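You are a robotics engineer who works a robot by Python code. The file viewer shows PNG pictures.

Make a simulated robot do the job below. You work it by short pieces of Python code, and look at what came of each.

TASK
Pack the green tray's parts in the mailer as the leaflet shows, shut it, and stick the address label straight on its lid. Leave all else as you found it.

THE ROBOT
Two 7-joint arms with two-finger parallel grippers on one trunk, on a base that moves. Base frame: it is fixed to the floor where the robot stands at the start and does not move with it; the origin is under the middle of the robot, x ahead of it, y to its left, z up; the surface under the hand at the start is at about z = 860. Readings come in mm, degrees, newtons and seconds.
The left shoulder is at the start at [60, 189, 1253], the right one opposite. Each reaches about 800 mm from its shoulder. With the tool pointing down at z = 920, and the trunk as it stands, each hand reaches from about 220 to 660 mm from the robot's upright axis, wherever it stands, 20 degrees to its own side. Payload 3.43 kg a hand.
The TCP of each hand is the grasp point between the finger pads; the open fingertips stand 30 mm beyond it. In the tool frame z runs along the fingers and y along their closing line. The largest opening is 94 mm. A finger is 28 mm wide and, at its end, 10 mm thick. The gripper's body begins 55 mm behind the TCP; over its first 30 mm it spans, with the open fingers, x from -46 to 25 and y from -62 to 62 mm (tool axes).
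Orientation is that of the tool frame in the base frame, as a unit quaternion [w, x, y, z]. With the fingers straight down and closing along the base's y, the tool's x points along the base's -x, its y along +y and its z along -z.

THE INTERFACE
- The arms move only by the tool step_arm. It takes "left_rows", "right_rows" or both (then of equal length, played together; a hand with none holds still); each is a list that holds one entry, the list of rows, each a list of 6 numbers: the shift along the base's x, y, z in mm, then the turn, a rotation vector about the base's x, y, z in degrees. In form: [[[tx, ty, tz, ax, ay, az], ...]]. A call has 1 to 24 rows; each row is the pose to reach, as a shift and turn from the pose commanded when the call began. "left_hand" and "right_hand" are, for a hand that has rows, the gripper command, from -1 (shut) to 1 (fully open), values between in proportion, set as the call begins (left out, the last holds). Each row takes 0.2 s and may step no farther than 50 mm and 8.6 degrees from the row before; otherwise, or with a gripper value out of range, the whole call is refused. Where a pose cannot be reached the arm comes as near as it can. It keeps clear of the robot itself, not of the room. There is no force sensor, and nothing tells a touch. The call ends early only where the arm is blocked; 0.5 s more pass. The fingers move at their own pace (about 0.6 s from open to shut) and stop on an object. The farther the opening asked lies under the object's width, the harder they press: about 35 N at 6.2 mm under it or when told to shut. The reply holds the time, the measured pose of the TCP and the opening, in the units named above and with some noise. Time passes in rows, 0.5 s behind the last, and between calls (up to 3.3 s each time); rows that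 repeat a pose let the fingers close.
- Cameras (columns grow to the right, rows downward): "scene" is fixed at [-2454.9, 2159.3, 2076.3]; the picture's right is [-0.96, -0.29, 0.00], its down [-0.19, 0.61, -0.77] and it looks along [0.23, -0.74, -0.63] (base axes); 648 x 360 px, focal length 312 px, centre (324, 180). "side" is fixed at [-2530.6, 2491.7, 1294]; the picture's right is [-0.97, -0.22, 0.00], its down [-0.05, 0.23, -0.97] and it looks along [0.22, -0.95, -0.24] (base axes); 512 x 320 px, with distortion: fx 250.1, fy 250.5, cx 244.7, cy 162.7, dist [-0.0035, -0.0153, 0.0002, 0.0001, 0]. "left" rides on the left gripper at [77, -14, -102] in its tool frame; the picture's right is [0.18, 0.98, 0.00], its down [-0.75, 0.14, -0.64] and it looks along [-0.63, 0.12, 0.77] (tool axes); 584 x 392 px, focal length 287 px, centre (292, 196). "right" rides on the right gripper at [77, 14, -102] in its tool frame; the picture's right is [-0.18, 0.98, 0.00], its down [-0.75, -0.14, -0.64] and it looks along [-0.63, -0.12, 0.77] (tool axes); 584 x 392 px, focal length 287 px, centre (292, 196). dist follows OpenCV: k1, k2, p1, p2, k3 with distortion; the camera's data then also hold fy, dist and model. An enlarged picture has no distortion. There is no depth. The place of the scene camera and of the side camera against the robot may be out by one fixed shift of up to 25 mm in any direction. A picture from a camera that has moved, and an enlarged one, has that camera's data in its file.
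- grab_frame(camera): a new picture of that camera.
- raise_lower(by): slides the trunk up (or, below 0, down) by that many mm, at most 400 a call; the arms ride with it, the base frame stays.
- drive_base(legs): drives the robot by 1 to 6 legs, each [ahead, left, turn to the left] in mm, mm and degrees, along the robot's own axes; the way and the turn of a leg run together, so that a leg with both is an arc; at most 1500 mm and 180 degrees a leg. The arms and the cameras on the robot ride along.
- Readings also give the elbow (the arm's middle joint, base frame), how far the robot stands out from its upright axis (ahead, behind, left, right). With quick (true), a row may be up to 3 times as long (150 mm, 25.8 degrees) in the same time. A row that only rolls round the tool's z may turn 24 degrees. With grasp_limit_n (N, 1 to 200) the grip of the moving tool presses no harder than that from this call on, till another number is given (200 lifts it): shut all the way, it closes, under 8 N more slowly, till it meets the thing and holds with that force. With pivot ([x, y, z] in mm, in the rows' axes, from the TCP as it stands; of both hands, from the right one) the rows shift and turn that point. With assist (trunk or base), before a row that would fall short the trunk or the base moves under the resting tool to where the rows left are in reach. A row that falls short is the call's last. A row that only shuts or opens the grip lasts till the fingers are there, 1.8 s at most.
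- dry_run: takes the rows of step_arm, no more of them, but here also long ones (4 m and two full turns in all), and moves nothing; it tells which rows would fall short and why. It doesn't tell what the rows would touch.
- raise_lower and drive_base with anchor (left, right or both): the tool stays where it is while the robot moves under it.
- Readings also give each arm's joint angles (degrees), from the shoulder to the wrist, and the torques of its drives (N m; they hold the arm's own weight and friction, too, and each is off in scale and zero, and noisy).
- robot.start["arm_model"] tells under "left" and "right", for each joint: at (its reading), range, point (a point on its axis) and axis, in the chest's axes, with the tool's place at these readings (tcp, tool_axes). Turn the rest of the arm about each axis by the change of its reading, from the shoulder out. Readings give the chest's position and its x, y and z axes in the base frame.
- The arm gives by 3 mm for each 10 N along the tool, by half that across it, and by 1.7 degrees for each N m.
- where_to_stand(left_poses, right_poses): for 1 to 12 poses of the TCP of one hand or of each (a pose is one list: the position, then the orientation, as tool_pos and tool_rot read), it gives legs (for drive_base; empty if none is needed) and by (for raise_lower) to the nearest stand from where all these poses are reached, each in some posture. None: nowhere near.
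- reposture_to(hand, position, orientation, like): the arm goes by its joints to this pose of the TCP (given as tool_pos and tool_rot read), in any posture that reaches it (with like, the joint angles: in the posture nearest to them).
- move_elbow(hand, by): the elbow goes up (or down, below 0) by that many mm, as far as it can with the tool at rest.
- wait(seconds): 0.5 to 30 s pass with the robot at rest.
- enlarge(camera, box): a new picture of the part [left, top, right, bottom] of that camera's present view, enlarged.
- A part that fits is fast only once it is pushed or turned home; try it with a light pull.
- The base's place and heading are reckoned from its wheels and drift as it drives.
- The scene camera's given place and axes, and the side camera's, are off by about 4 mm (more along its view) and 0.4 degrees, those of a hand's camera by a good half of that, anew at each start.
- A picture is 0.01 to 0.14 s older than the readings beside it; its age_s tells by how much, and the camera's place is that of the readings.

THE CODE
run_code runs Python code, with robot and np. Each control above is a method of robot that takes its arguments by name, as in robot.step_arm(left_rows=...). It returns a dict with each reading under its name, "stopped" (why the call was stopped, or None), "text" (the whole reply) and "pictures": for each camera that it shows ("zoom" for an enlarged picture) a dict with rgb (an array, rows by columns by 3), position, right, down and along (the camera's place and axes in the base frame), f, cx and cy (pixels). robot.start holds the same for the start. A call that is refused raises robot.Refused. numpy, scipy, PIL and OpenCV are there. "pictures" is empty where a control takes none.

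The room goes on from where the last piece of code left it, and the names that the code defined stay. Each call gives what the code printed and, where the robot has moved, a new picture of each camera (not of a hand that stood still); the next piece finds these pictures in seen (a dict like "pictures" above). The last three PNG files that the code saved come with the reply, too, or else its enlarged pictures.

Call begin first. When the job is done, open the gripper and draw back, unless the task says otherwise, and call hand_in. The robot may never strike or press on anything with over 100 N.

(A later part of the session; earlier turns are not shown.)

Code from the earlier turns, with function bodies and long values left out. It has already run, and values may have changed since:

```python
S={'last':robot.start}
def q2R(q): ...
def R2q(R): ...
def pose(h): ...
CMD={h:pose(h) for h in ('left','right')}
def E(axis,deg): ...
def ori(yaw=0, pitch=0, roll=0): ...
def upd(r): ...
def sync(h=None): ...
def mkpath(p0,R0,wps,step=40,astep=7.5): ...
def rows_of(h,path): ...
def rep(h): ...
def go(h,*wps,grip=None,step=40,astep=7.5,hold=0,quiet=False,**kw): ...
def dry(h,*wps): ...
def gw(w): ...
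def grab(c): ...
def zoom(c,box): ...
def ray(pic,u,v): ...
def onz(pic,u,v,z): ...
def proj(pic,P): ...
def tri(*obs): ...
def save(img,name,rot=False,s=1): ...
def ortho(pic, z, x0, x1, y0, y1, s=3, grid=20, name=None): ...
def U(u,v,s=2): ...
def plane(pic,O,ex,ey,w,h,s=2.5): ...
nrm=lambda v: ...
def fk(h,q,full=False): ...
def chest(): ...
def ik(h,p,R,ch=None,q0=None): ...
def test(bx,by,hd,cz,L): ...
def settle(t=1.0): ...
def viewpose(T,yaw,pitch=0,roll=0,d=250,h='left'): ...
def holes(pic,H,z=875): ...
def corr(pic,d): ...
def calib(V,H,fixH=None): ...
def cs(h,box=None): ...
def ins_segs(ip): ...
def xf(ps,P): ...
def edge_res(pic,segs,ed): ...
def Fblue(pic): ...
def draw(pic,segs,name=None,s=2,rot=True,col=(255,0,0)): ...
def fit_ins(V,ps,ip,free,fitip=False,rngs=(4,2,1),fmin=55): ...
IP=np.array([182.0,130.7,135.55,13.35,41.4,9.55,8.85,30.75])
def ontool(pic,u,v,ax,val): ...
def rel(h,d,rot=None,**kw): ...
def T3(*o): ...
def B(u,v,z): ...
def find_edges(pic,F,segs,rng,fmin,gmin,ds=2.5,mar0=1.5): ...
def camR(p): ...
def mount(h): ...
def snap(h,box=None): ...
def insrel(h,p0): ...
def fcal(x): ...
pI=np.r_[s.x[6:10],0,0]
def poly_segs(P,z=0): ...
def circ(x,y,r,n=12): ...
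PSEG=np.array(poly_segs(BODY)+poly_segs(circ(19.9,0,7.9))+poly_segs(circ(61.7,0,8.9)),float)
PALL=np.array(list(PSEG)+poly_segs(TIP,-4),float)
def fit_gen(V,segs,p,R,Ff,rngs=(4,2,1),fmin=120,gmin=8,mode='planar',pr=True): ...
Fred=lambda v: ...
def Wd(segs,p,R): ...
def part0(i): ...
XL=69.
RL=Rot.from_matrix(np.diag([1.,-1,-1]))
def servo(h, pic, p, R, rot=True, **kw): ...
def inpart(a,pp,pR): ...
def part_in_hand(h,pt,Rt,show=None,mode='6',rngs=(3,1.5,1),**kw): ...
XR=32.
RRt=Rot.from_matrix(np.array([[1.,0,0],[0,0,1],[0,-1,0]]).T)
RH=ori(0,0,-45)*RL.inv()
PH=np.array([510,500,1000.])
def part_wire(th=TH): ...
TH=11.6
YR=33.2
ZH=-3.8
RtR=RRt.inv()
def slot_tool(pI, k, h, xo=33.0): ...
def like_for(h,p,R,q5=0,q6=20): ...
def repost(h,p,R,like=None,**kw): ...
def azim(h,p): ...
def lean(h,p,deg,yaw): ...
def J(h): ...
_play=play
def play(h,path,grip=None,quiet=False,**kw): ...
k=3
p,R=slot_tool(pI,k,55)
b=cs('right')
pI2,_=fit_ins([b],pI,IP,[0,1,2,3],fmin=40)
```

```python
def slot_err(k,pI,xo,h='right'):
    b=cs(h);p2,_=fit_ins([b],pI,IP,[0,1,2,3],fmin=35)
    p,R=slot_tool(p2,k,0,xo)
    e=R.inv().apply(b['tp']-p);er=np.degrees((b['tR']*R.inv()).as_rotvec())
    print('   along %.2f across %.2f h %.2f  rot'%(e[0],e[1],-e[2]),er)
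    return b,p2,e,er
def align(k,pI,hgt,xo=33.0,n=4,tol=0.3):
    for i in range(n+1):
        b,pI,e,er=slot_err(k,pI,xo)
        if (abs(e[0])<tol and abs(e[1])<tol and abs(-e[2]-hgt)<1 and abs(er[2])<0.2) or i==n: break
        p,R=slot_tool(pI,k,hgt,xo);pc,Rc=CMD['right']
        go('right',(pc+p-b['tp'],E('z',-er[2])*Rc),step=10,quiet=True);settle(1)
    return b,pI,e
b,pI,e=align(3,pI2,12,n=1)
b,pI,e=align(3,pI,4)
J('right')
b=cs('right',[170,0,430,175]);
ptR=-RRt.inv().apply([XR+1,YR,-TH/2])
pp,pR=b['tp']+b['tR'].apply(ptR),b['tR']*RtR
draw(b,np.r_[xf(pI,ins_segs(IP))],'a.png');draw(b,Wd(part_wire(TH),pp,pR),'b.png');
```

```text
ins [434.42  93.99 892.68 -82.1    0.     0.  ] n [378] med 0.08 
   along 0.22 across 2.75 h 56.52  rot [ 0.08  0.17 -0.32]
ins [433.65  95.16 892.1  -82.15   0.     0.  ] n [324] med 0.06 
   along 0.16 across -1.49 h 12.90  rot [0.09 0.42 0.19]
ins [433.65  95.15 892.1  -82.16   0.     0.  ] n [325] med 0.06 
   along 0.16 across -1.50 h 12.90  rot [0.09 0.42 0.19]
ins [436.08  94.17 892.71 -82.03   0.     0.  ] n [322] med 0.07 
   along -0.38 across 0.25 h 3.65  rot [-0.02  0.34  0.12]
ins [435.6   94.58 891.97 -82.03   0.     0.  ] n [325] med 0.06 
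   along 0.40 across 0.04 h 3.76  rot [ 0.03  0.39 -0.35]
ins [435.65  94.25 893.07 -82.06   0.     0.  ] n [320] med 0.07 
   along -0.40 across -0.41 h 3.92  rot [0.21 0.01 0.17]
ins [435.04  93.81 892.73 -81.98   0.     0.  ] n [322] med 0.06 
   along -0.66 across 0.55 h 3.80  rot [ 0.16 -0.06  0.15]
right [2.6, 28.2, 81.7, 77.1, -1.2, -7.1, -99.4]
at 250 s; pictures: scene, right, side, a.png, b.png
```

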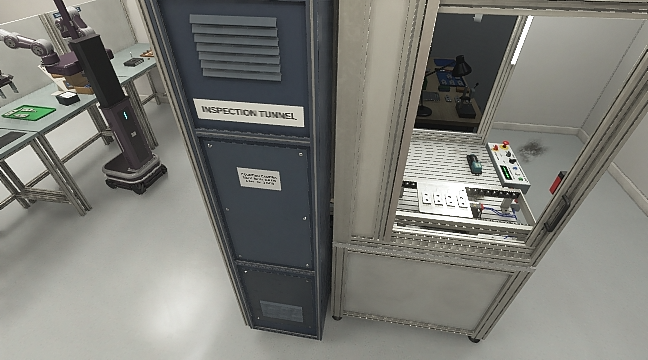

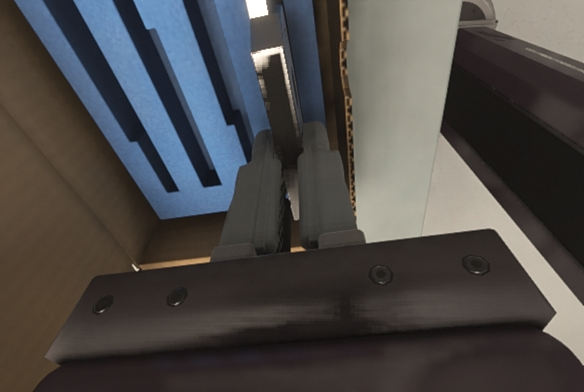

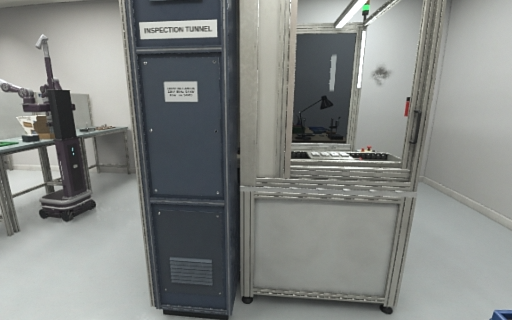

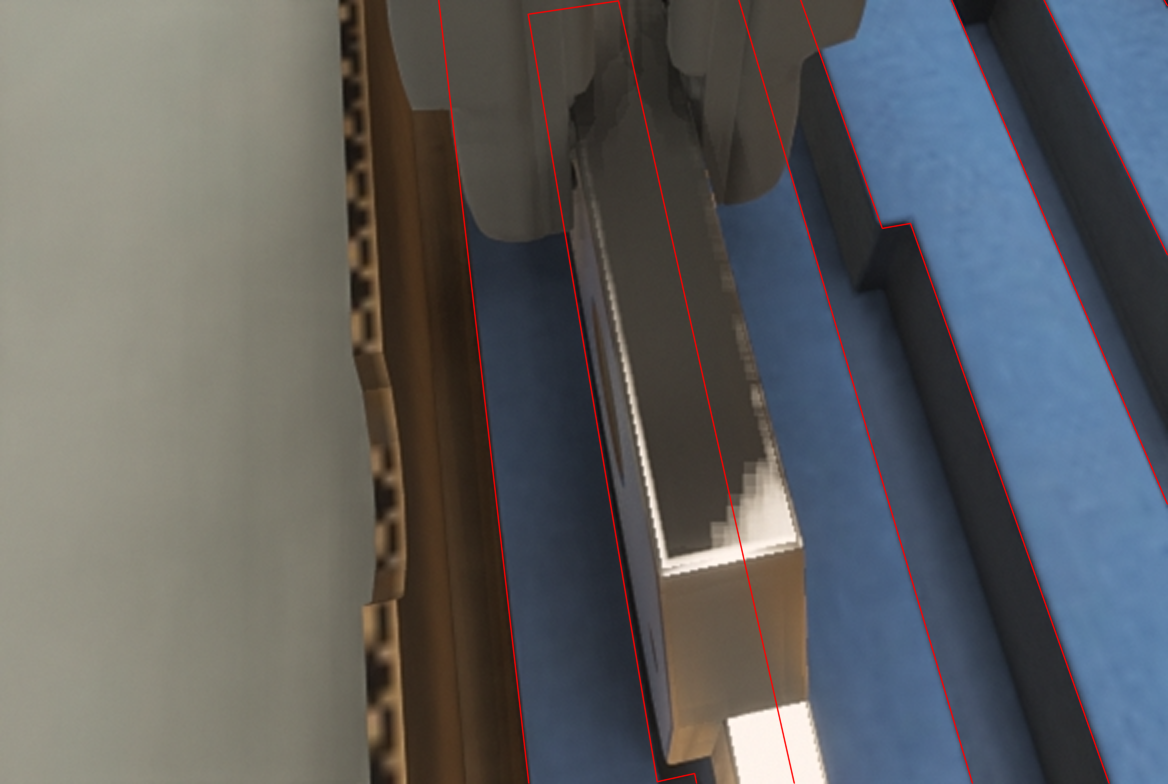

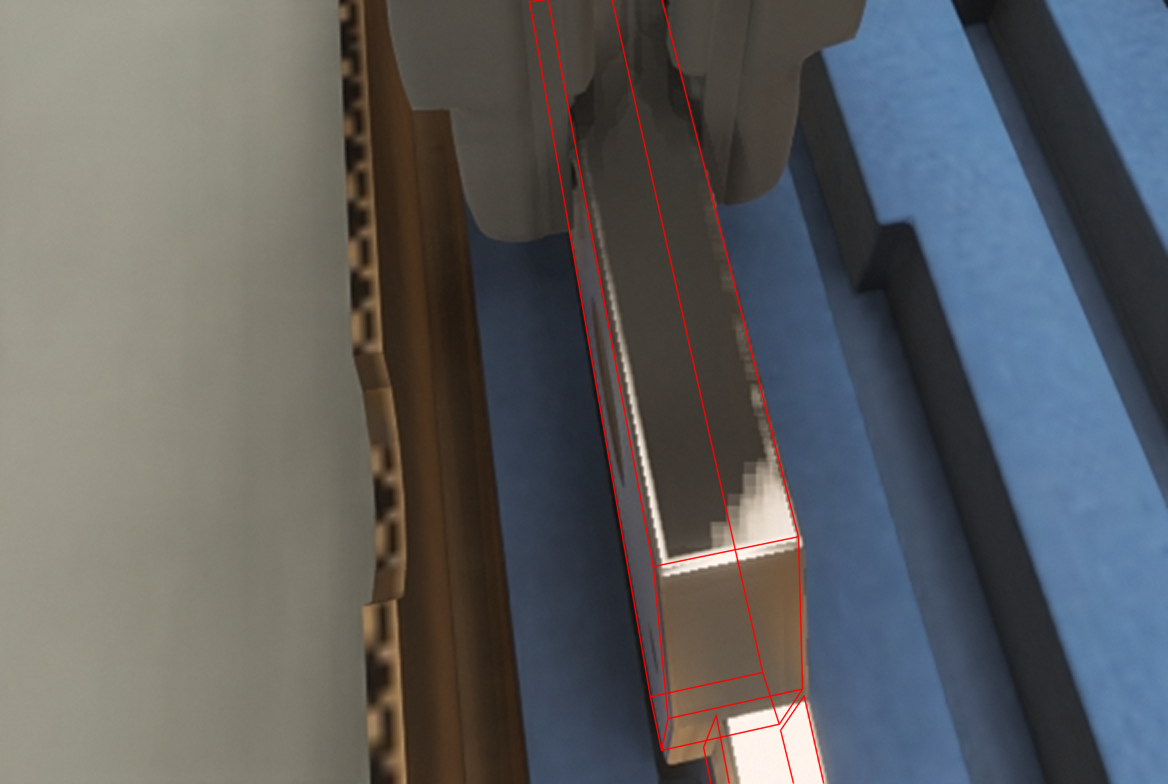

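```python
def nudge(e,along,hgt,across=0,step=3,**kw):
    pc,Rc=CMD['right'];go('right',(pc+Rc.apply([along-e[0],across-e[1],-(hgt+e[2])]),Rc),step=step,quiet=True,**kw);settle(.7)
def tq(h='right'): return np.array(S['last'][h+'_joint torques'])
print(tq())
nudge(e,1.5,3)
b,pI,e,er=slot_err(3,pI,33)
nudge(e,1.5,-2)
b,pI,e,er=slot_err(3,pI,33);print(tq())
b=cs('right',[170,0,430,175]);save(b,'a.png',True,2)
```

```text
[ 0.09 -9.39 -5.27 -0.7   0.07  0.06  0.05]
ins [435.48  95.16 891.83 -82.05   0.     0.  ] n [325] med 0.07 
   along 2.24 across 0.06 h 4.20  rot [0.17 0.02 0.15]
ins [436.57  94.72 890.76 -81.98   0.     0.  ] n [326] med 0.07 
   along 1.43 across -0.30 h -2.16  rot [ 0.14 -0.04  0.07]
[ 0.04 -9.65 -5.24 -0.75  0.06  0.05  0.04]
at 253 s; pictures: scene, right, side, a.png
```

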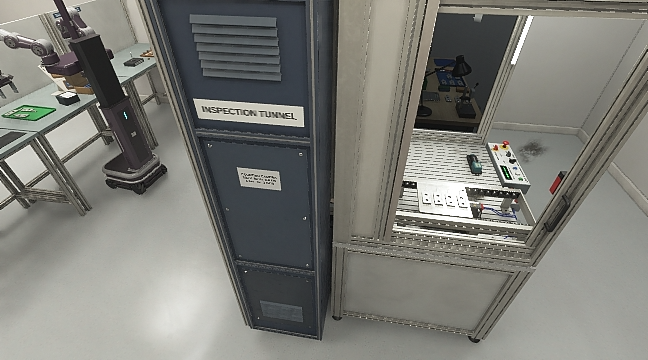

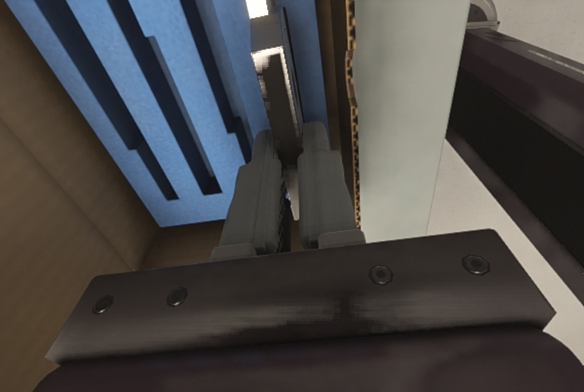

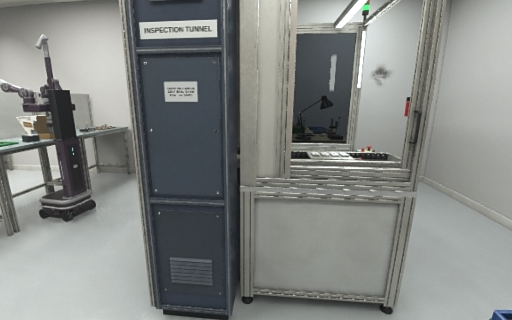

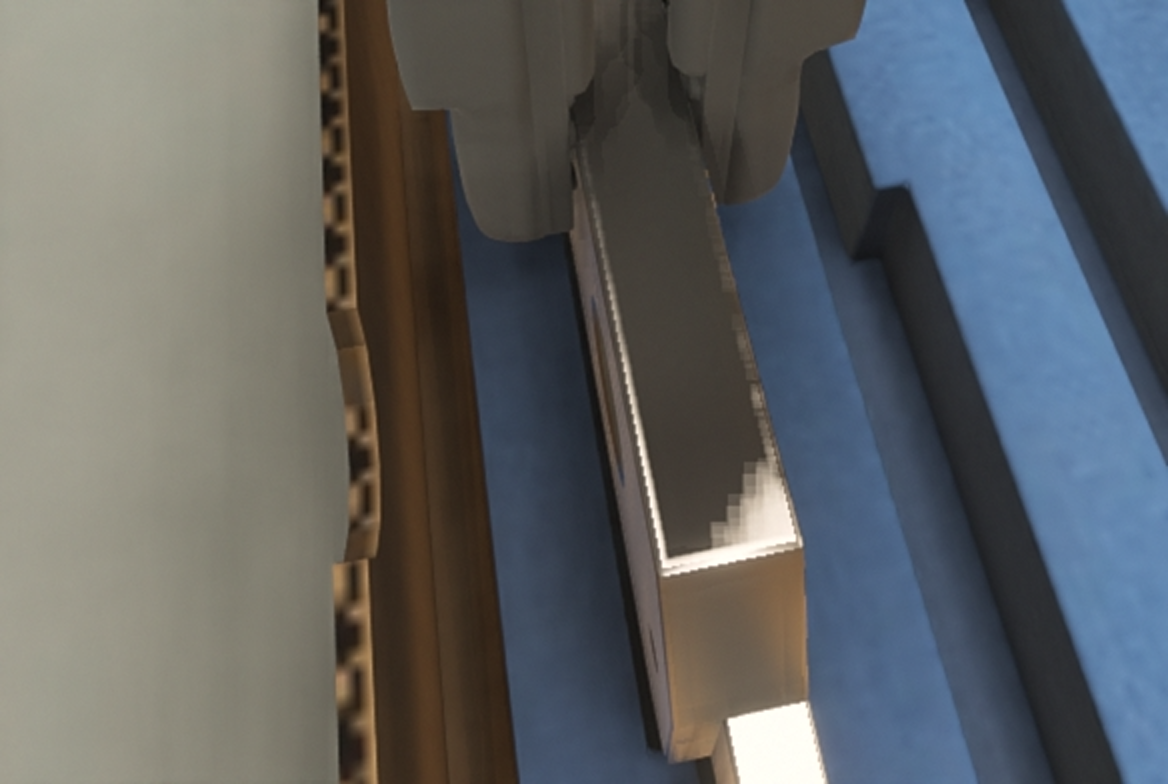

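```python
t0=tq()
nudge(e,0,-2.5);b,pI,e,er=slot_err(3,pI,33)
for hg in (-7,-12,-16,-19):
    nudge(e,0,hg);b,pI,e,er=slot_err(3,pI,33);dt=tq()-t0;print(dt)
    if -e[2]-hg>1.5 or abs(dt[1:4]).max()>1.2: break
b=cs('right',[170,0,430,175]);save(b,'a.png',True,2)
```

```text
ins [435.27  94.83 890.75 -81.92   0.     0.  ] n [322] med 0.07 
   along 0.37 across -0.19 h -1.86  rot [0.14 0.07 0.08]
ins [435.78  95.05 891.57 -81.77   0.     0.  ] n [326] med 0.06 
   along -0.19 across -0.17 h -7.99  rot [ 0.28 -0.04 -0.1 ]
[-0.15  0.13  0.18 -0.04  0.01 -0.02 -0.03]
ins [435.2   95.   892.22 -81.58   0.     0.  ] n [323] med 0.06 
   along -0.79 across -0.05 h -11.15  rot [ 0.2  -0.06 -0.28]
[-0.21  0.2   0.37 -0.07 -0.01 -0.02 -0.02]
ins [436.36  95.59 891.9  -81.41   0.     0.  ] n [326] med 0.06 
   along -0.39 across -0.52 h -16.30  rot [ 0.15  0.01 -0.48]
[-0.38 -0.07  0.33  0.16  0.02  0.01 -0.04]
ins [434.98  94.26 891.44 -81.53   0.     0.  ] n [331] med 0.06 
   along -0.39 across 0.32 h -18.39  rot [ 0.18 -0.04 -0.4 ]
[-0.09 -0.03  0.63  0.13 -0.04 -0.02  0.01]
at 259 s; pictures: scene, right, side, a.png
```

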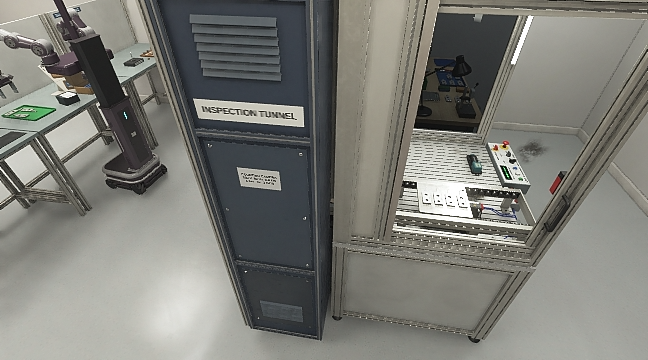

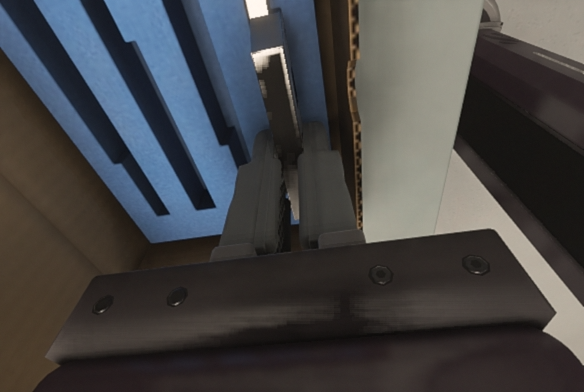

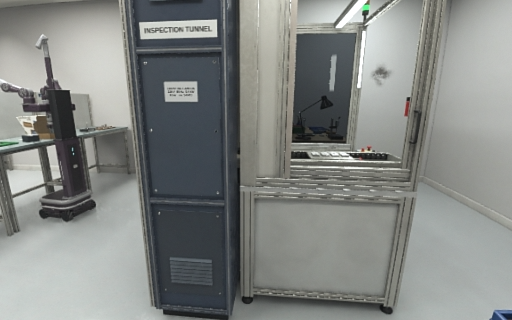

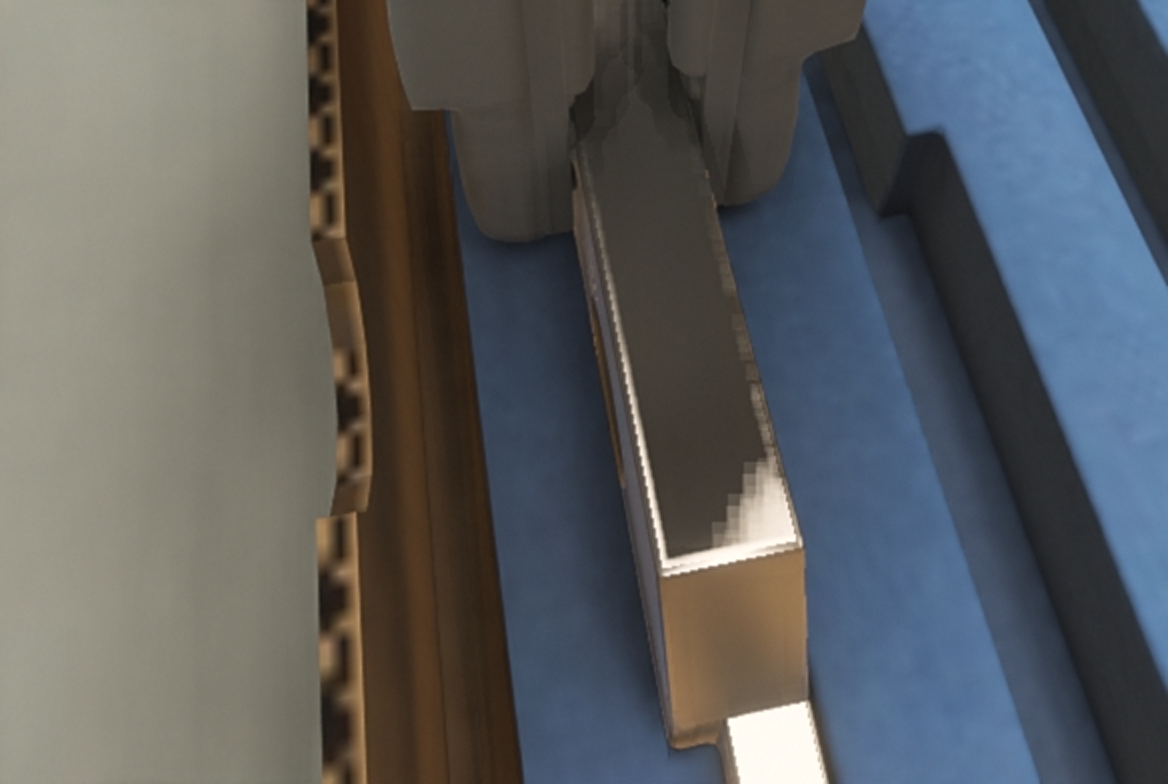

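```python
for hg in (-20.5,-22):
    nudge(e,0,hg);b,pI,e,er=slot_err(3,pI,33);dt=tq()-t0;print(dt)
    if abs(dt[1:4]).max()>1.2: break
b0=cs('right',[170,0,430,175])
rel('right',[0,0,0],grip=gw(18),hold=3)
b1=cs('right',[170,0,430,175]);save(np.hstack([b0['rgb'],b1['rgb']]),'a.png',True)
```

```text
ins [434.84  94.61 892.12 -81.42   0.     0.  ] n [322] med 0.07 
   along -0.24 across 0.15 h -20.28  rot [ 0.24  0.01 -0.51]
[-0.21  0.16  0.99  0.22 -0.01 -0.04 -0.05]
ins [435.58  93.52 892.2  -81.42   0.     0.  ] n [325] med 0.07 
   along 0.37 across 0.23 h -20.35  rot [ 0.47  0.11 -0.52]
[-0.01  0.79  0.94  0.1   0.15 -0.07 -0.03]
right pos [387.  120.4 922.1] err [ 0.4   1.63 -1.26] rot err [-0.01  0.16  0.08] w 18.7 t 262.9
at 263 s; pictures: scene, right, side, a.png
```

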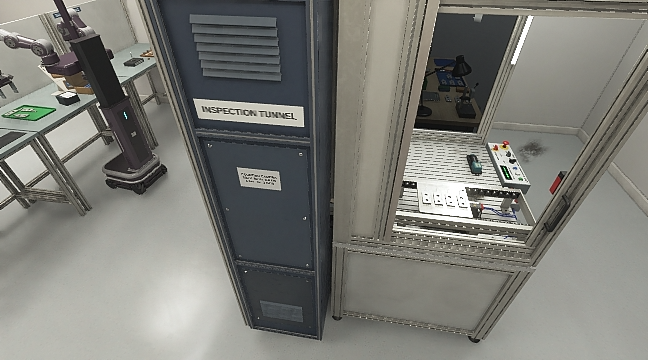

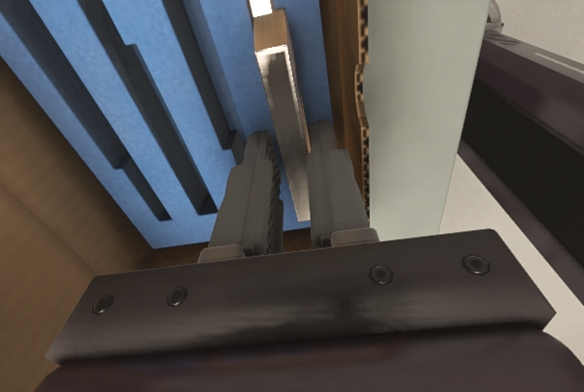

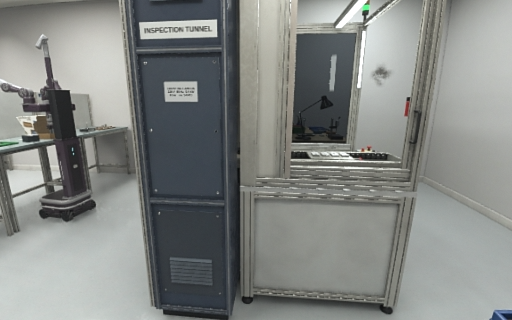

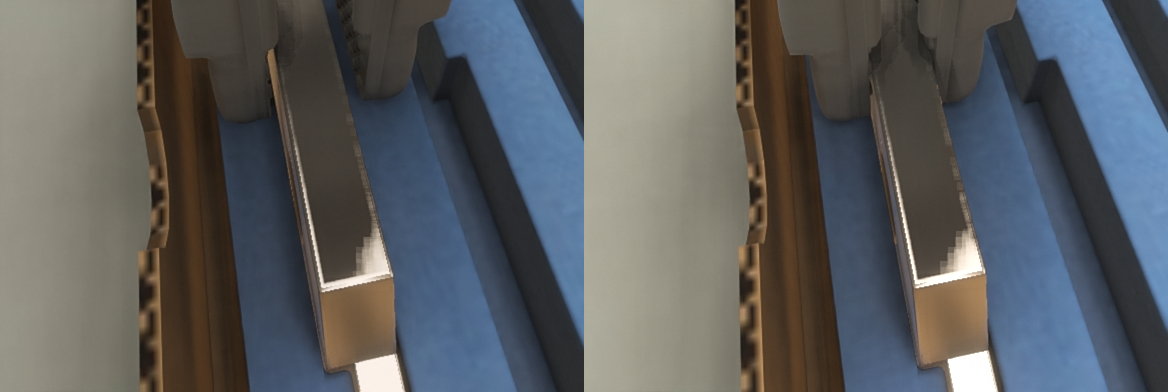

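```python
rel('right',[0,0,30],step=6);go('right',(B(-30,-10,1040),CMD['right'][1]));settle(1)
b=cs('right');pI,_=fit_ins([b],pI,IP,[0,1,2,3],fmin=35);save(cs('right',[130,0,430,200]),'b.png',True,2)
def hover(i,w=60):
    pp,pR=part0(i)
    go('left',(pp+pR.apply([XL,0,75]),pR*RL),grip=gw(w));settle(1.2)
    a=cs('left');pp,pR=fit_gen([a],PSEG,pp,pR,Fred,mode='4',rngs=(6,4,2,1));inpart(a,pp,pR)
    draw(a,Wd(PALL,pp,pR),'a.png');J('left')
    return a,pp,pR
a,pp,pR=hover(2)
```

```text
right pos [385.9 120.3 952. ] err [-0.7   1.53 -1.36] rot err [-0.01  0.16  0.08] w 18.6 t 264.3
right pos [ 405.2   77.6 1039.6] err [-1.34  0.08 -0.4 ] rot err [-0.   -0.    0.08] w 18.6 t 265.4
ins [433.73  92.98 893.21 -81.12   0.     0.  ] n [487] med 0.11 
left pos [563.6 598.5 951.8] err [ 0.55 -0.19  0.2 ] rot err [-0.11 -0.01 -0.03] w 60.0 t 268.1
fit [634.21 611.33 876.62] [-170.82    0.      0.  ] [172] 0.11
tool in part [71.49  1.2  75.6 ] [-0.    0.02  0.1 ]
left [12.9, 88.9, -22.4, 102.5, -0.2, 11.0, -3.7]
at 269 s; pictures: scene, right, left, side, b.png, a.png
```

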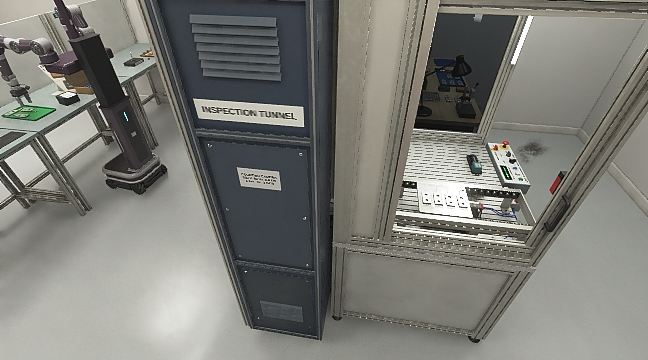

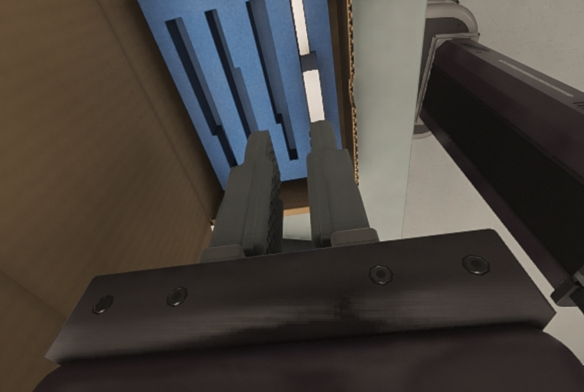

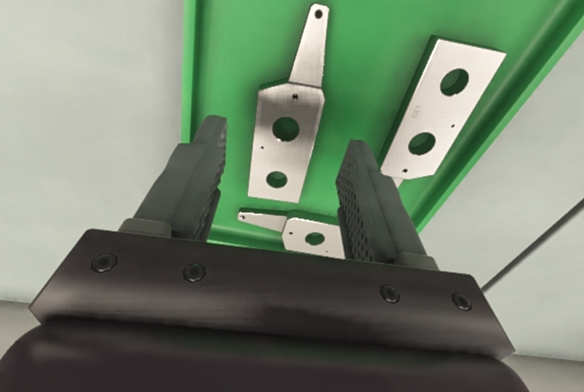

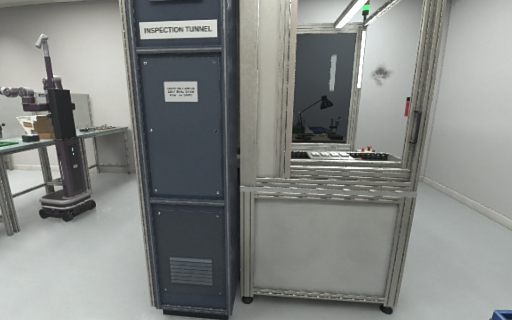

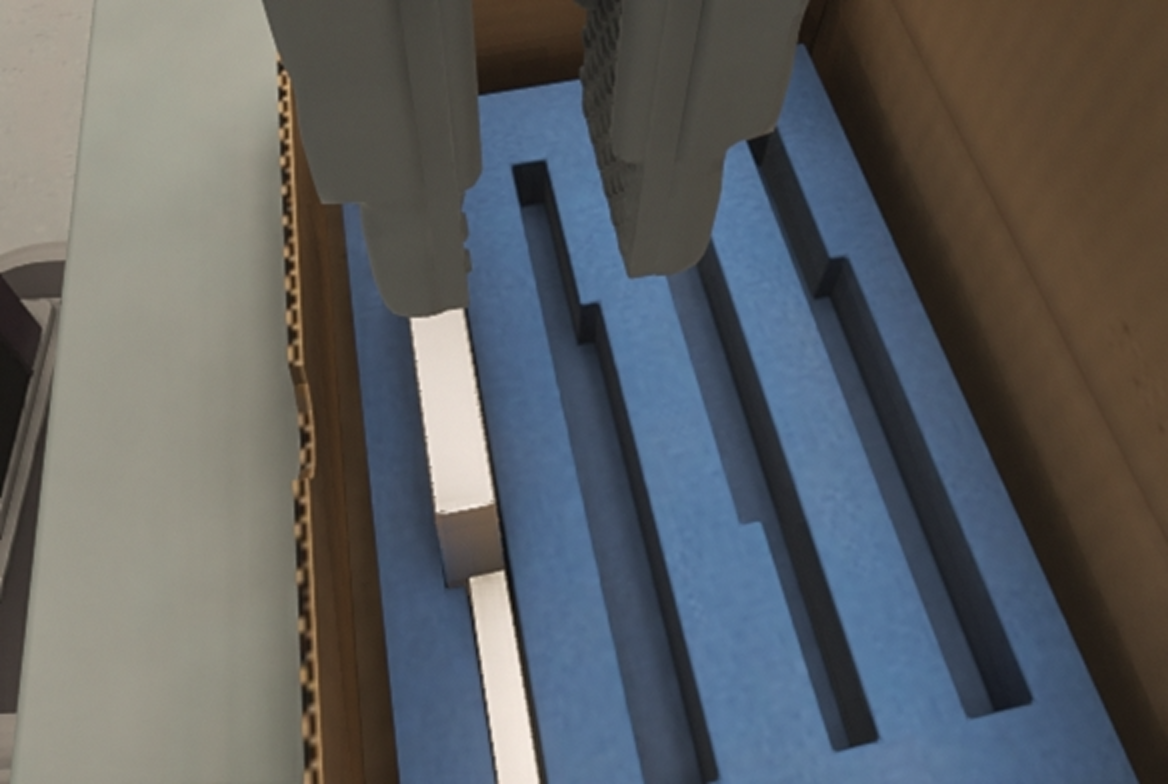

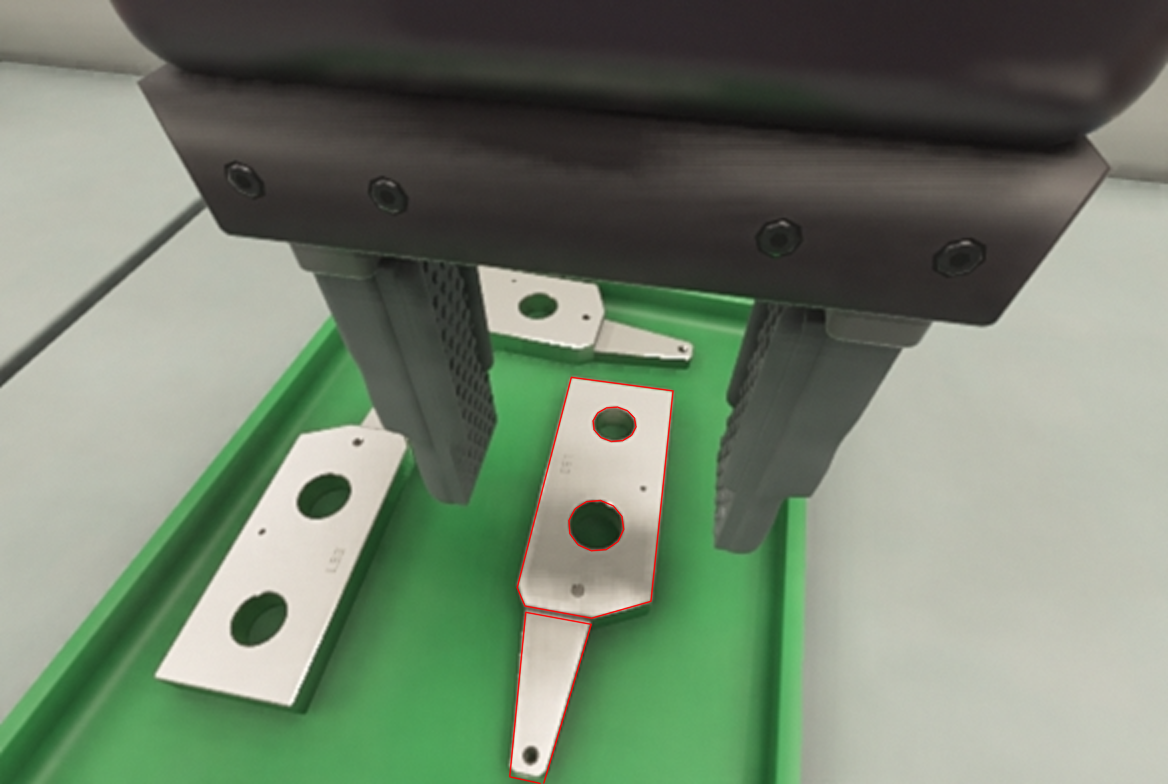

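```python
def descend(a,pp,pR,w=54):
    servo('left',a,pp+pR.apply([XL,0,38]),pR*RL,step=15,grip=gw(w),quiet=True);settle(1)
    a=cs('left');pp,pR=fit_gen([a],PSEG,pp,pR,Fred,mode='4');inpart(a,pp,pR)
    servo('left',a,pp+pR.apply([XL,0,20.5]),pR*RL,step=6,rot=False,quiet=True);settle(.7)
    a=cs('left');pp,pR=fit_gen([a],PSEG,pp,pR,Fred,mode='4');d=inpart(a,pp,pR)
    if abs(d[2]-20.4)>0.8 or abs(d[1])>1:
        servo('left',a,pp+pR.apply([XL,0,20.4]),pR*RL,step=6,rot=False,quiet=True);settle(.7)
        a=cs('left');pp,pR=fit_gen([a],PSEG,pp,pR,Fred,mode='4');d=inpart(a,pp,pR)
    return a,pp,pR
def grip_lift():
    rel('left',[0,0,0],grip=-1,hold=4)
    rel('left',[0,0,20],step=5);settle(.5)
    return part_in_hand('left',np.array([-69.5,0,20.5]),RL,'a.png',mode='4')
a,pp,pR=descend(a,pp,pR)
pt,Rt=grip_lift()
```

```text
fit [633.26 612.9  875.22] [-170.87    0.      0.  ] [168] 0.09
tool in part [68.91  0.12 38.45] [-0.06 -0.11  0.03]
fit [634.14 611.73 874.76] [-170.63    0.      0.  ] [160] 0.13
tool in part [68.66  0.31 21.85] [-0.   -0.14 -0.05]
fit [633.03 612.46 875.91] [-170.68    0.      0.  ] [145] 0.11
tool in part [69.55  0.58 19.64] [-0.04 -0.05 -0.01]
left pos [564.7 600.7 894.5] err [-0.12  0.07 -0.1 ] rot err [-0.01  0.21 -0.05] w 41.2 t 275.5
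left pos [563.5 601.7 914.6] err [-1.32  1.07  0.  ] rot err [-0.14  0.32  0.06] w 41.2 t 276.7
fit [633.92 612.62 894.67] [-170.93   -0.34   -0.03] [118] 0.16
  part in tool [-69.82  -0.3   19.78] [-0.    0.    0.24] w 41.2
at 277 s; pictures: scene, left, side, a.png
```

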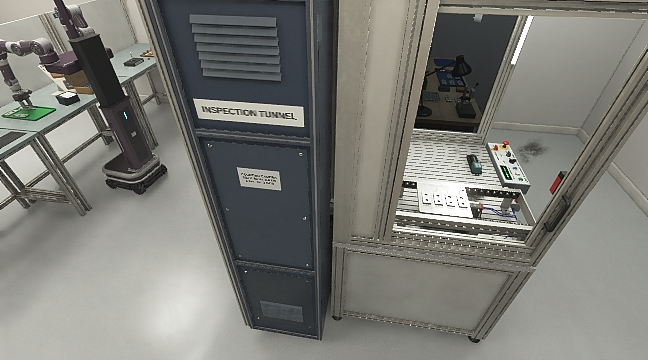

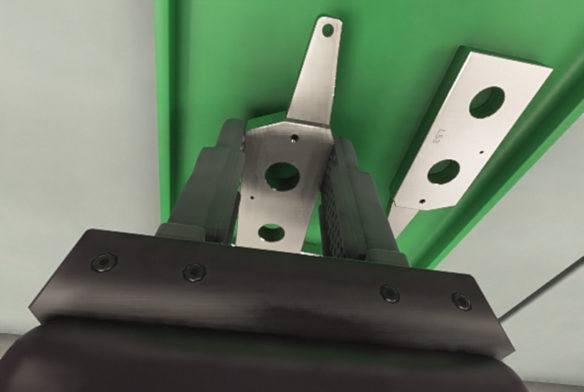

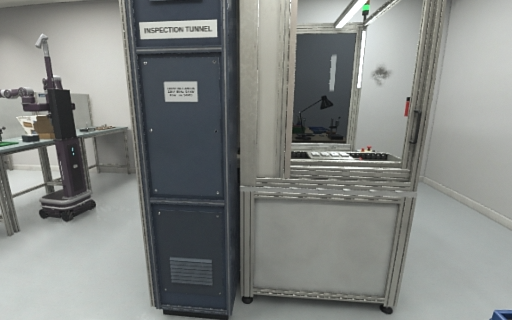

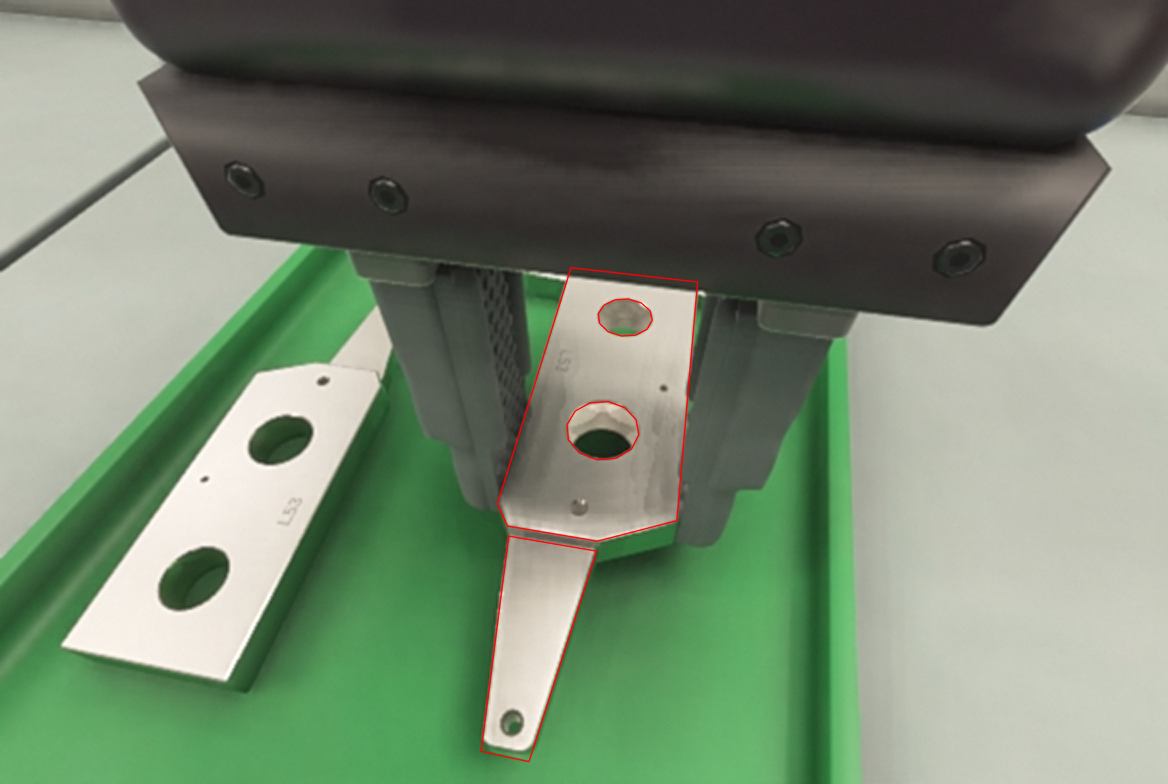

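```python
pLv=np.array([470,570,1020.]);pRv=np.array([440,390,1080.])
def left_to_ho():
    p,R=CMD['left']
    go('left',([p[0],p[1],960],R),step=20,quiet=True)
    go('left',(pLv,ori(0,0)),step=20,astep=7,quiet=True)
    go('left',(pLv,lean('left',pLv,35,0)),(PH+RH.apply([XL,0,20.4]),RH*RL),step=20,astep=5);J('left')
def right_to_ho():
    go('right',(B(-40,190,1060),CMD['right'][1]),(pRv,ori(10,0)),grip=gw(30),quiet=True)
    go('right',(pRv,lean('right',pRv,36,10)),(PH+RH.apply([XR,YR+50,ZH]),RH*RRt),(PH+RH.apply([XR,YR+20.3,ZH]),RH*RRt),step=20,astep=5);J('right')
    settle(1)
def ho_view():
    b=cs('right',[210,30,400,190]);a=cs('left')
    pp,pR=a['tp']+a['tR'].apply(pt),a['tR']*RL
    print('right in part',pR.inv().apply(b['tp']-pp),S['last']['left_gripper_width'])
    segs=np.array([[(x0,y,32.4),(x1,y,32.4)] for y in(-5.8,5.8) for x0,x1 in[(-32,22)]],float)
    draw(b,Wd(segs,b['tp'],b['tR']),'b.png');return b
left_to_ho();right_to_ho();b=ho_view()
```

```text
left pos [ 442.3  515.4 1014.5] err [1.3  0.98 0.08] rot err [-0.13  0.17 -0.19] w 41.2 t 284.1
left [28.9, 79.7, -11.1, 119.7, -111.5, -41.5, 79.4]
right pos [ 476.6  460.2 1034.3] err [-1.4   0.72 -0.84] rot err [ 0.03  0.04 -0.11] w 30.5 t 292.5
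right [-30.9, 56.0, 34.2, 83.0, -65.2, -42.0, 98.7]
right in part [35.38 51.97 -4.1 ] 41.2
at 293 s; pictures: scene, right, left, side, b.png
```

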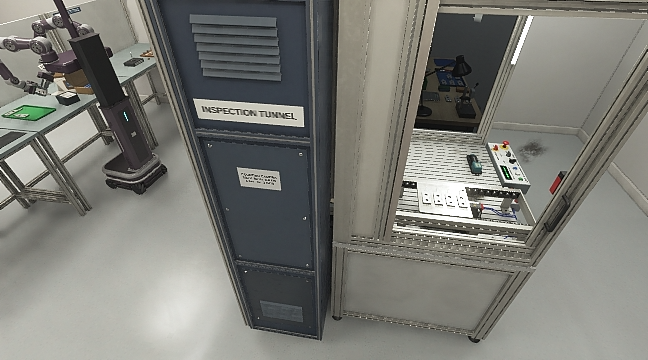

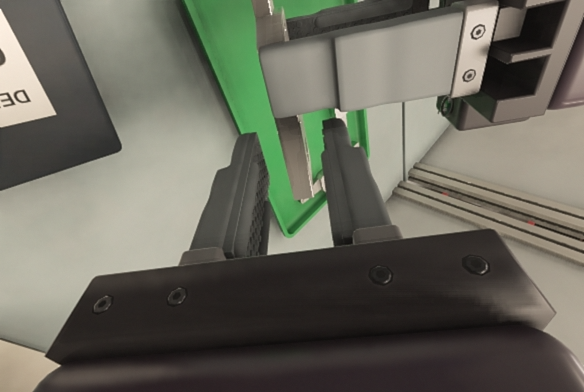

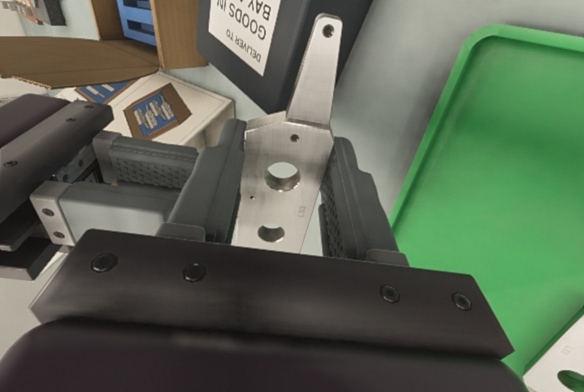

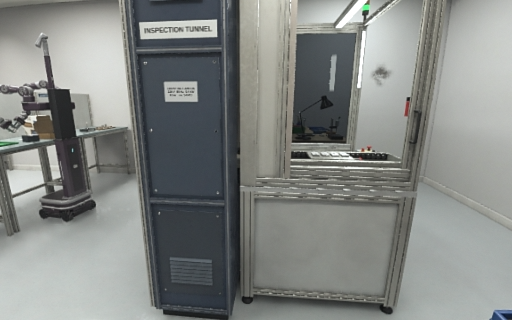

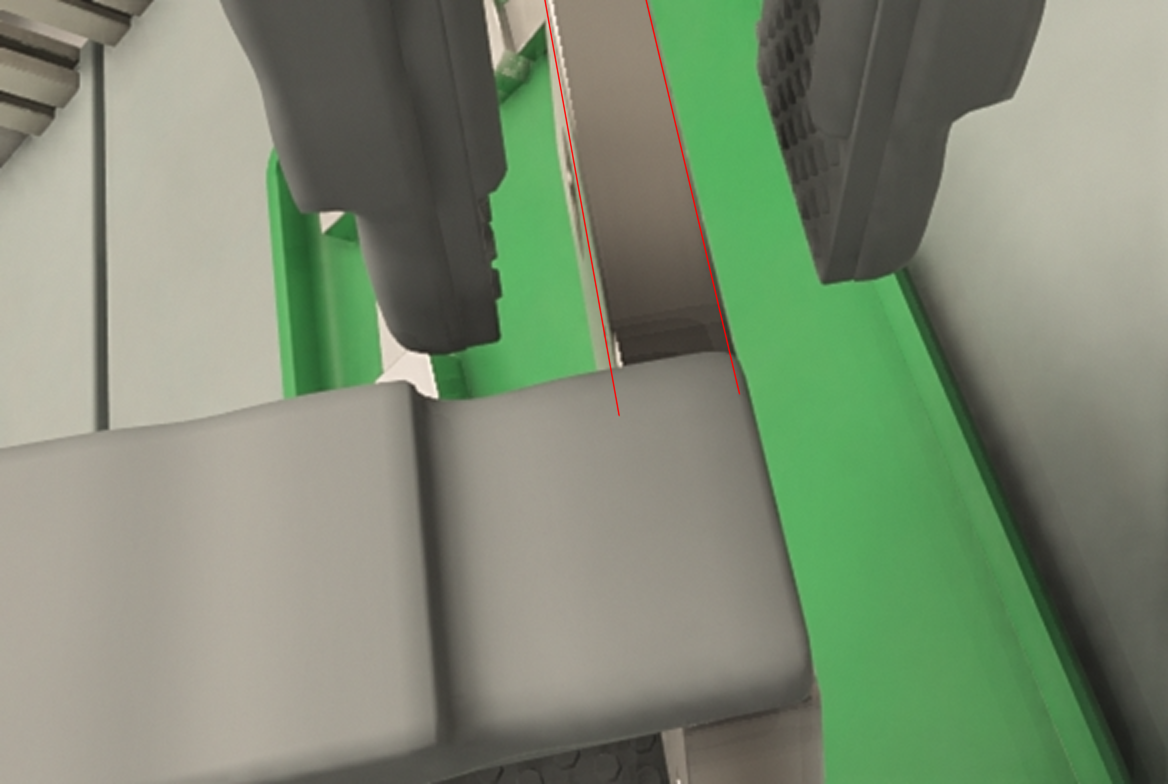

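```python
def take(dx=0,dy=0,dz=0):
    go('right',(PH+RH.apply([XR+dx,YR+20+dy,ZH+dz]),RH*RRt),(PH+RH.apply([XR+dx,YR+dy,ZH+dz]),RH*RRt),step=7,quiet=True);settle(.5)
    rel('right',[0,0,0],grip=-1,hold=4)
    assert 10<S['last']['right_gripper_width']<12.5
    rel('left',[0,0,0],grip=gw(64),hold=3,quiet=True)
    go('left',(PH+RH.apply([XL,0,75]),RH*RL),(PH+RH.apply([85,-15,90]),RH*RL),step=15,quiet=True);settle(.7)
    a=cs('left',[150,0,440,215]);b=cs('right',[170,0,430,175])
    pp,pR=b['tp']+b['tR'].apply(ptR),b['tR']*RtR
    draw(a,Wd(PALL,pp,pR),'a.png')
    p=np.array([490,650,1060.])
    go('left',(p,lean('left',p,38,0)),(p,lean('left',p,0,0)),step=25,astep=5,quiet=True);J('left')
def right_to_slot(k):
    go('right',(pRv,lean('right',pRv,38,10)),(pRv,lean('right',pRv,0,10)),step=20,astep=5,quiet=True);J('right')
    p,R=slot_tool(pI,k,55);s=1 if k%2 else -1
    go('right',([400,330,1060],ori(60*s,0)),(B(-35,190,1030),R),(np.r_[B(-30,0,0)[0]+(91-p[1])*0.13,p[1],1010],R),step=20,astep=6);J('right');settle(1)
    b=cs('right',[170,0,430,175]);save(b,'b.png',True,2);return b
take(dx=-2.5,dy=0.7)
b=right_to_slot(2)
```

```text
right pos [ 479.9  474.2 1020.1] err [-0.6   0.86 -1.18] rot err [ 0.03  0.04 -0.11] w 11.7 t 296.7
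left [23.7, 60.8, -6.5, 120.0, 1.7, 5.6, -25.6]
right [-43.9, 36.0, 37.3, 88.4, -0.1, 18.2, 34.5]
right pos [ 408.2   58.6 1008.4] err [-1.34  0.6  -1.6 ] rot err [ 0.01 -0.16  0.05] w 11.7 t 315.8
right [17.0, 34.8, 55.6, 97.2, -0.6, -7.9, 64.9]
at 317 s; pictures: scene, right, left, side, a.png, b.png
```

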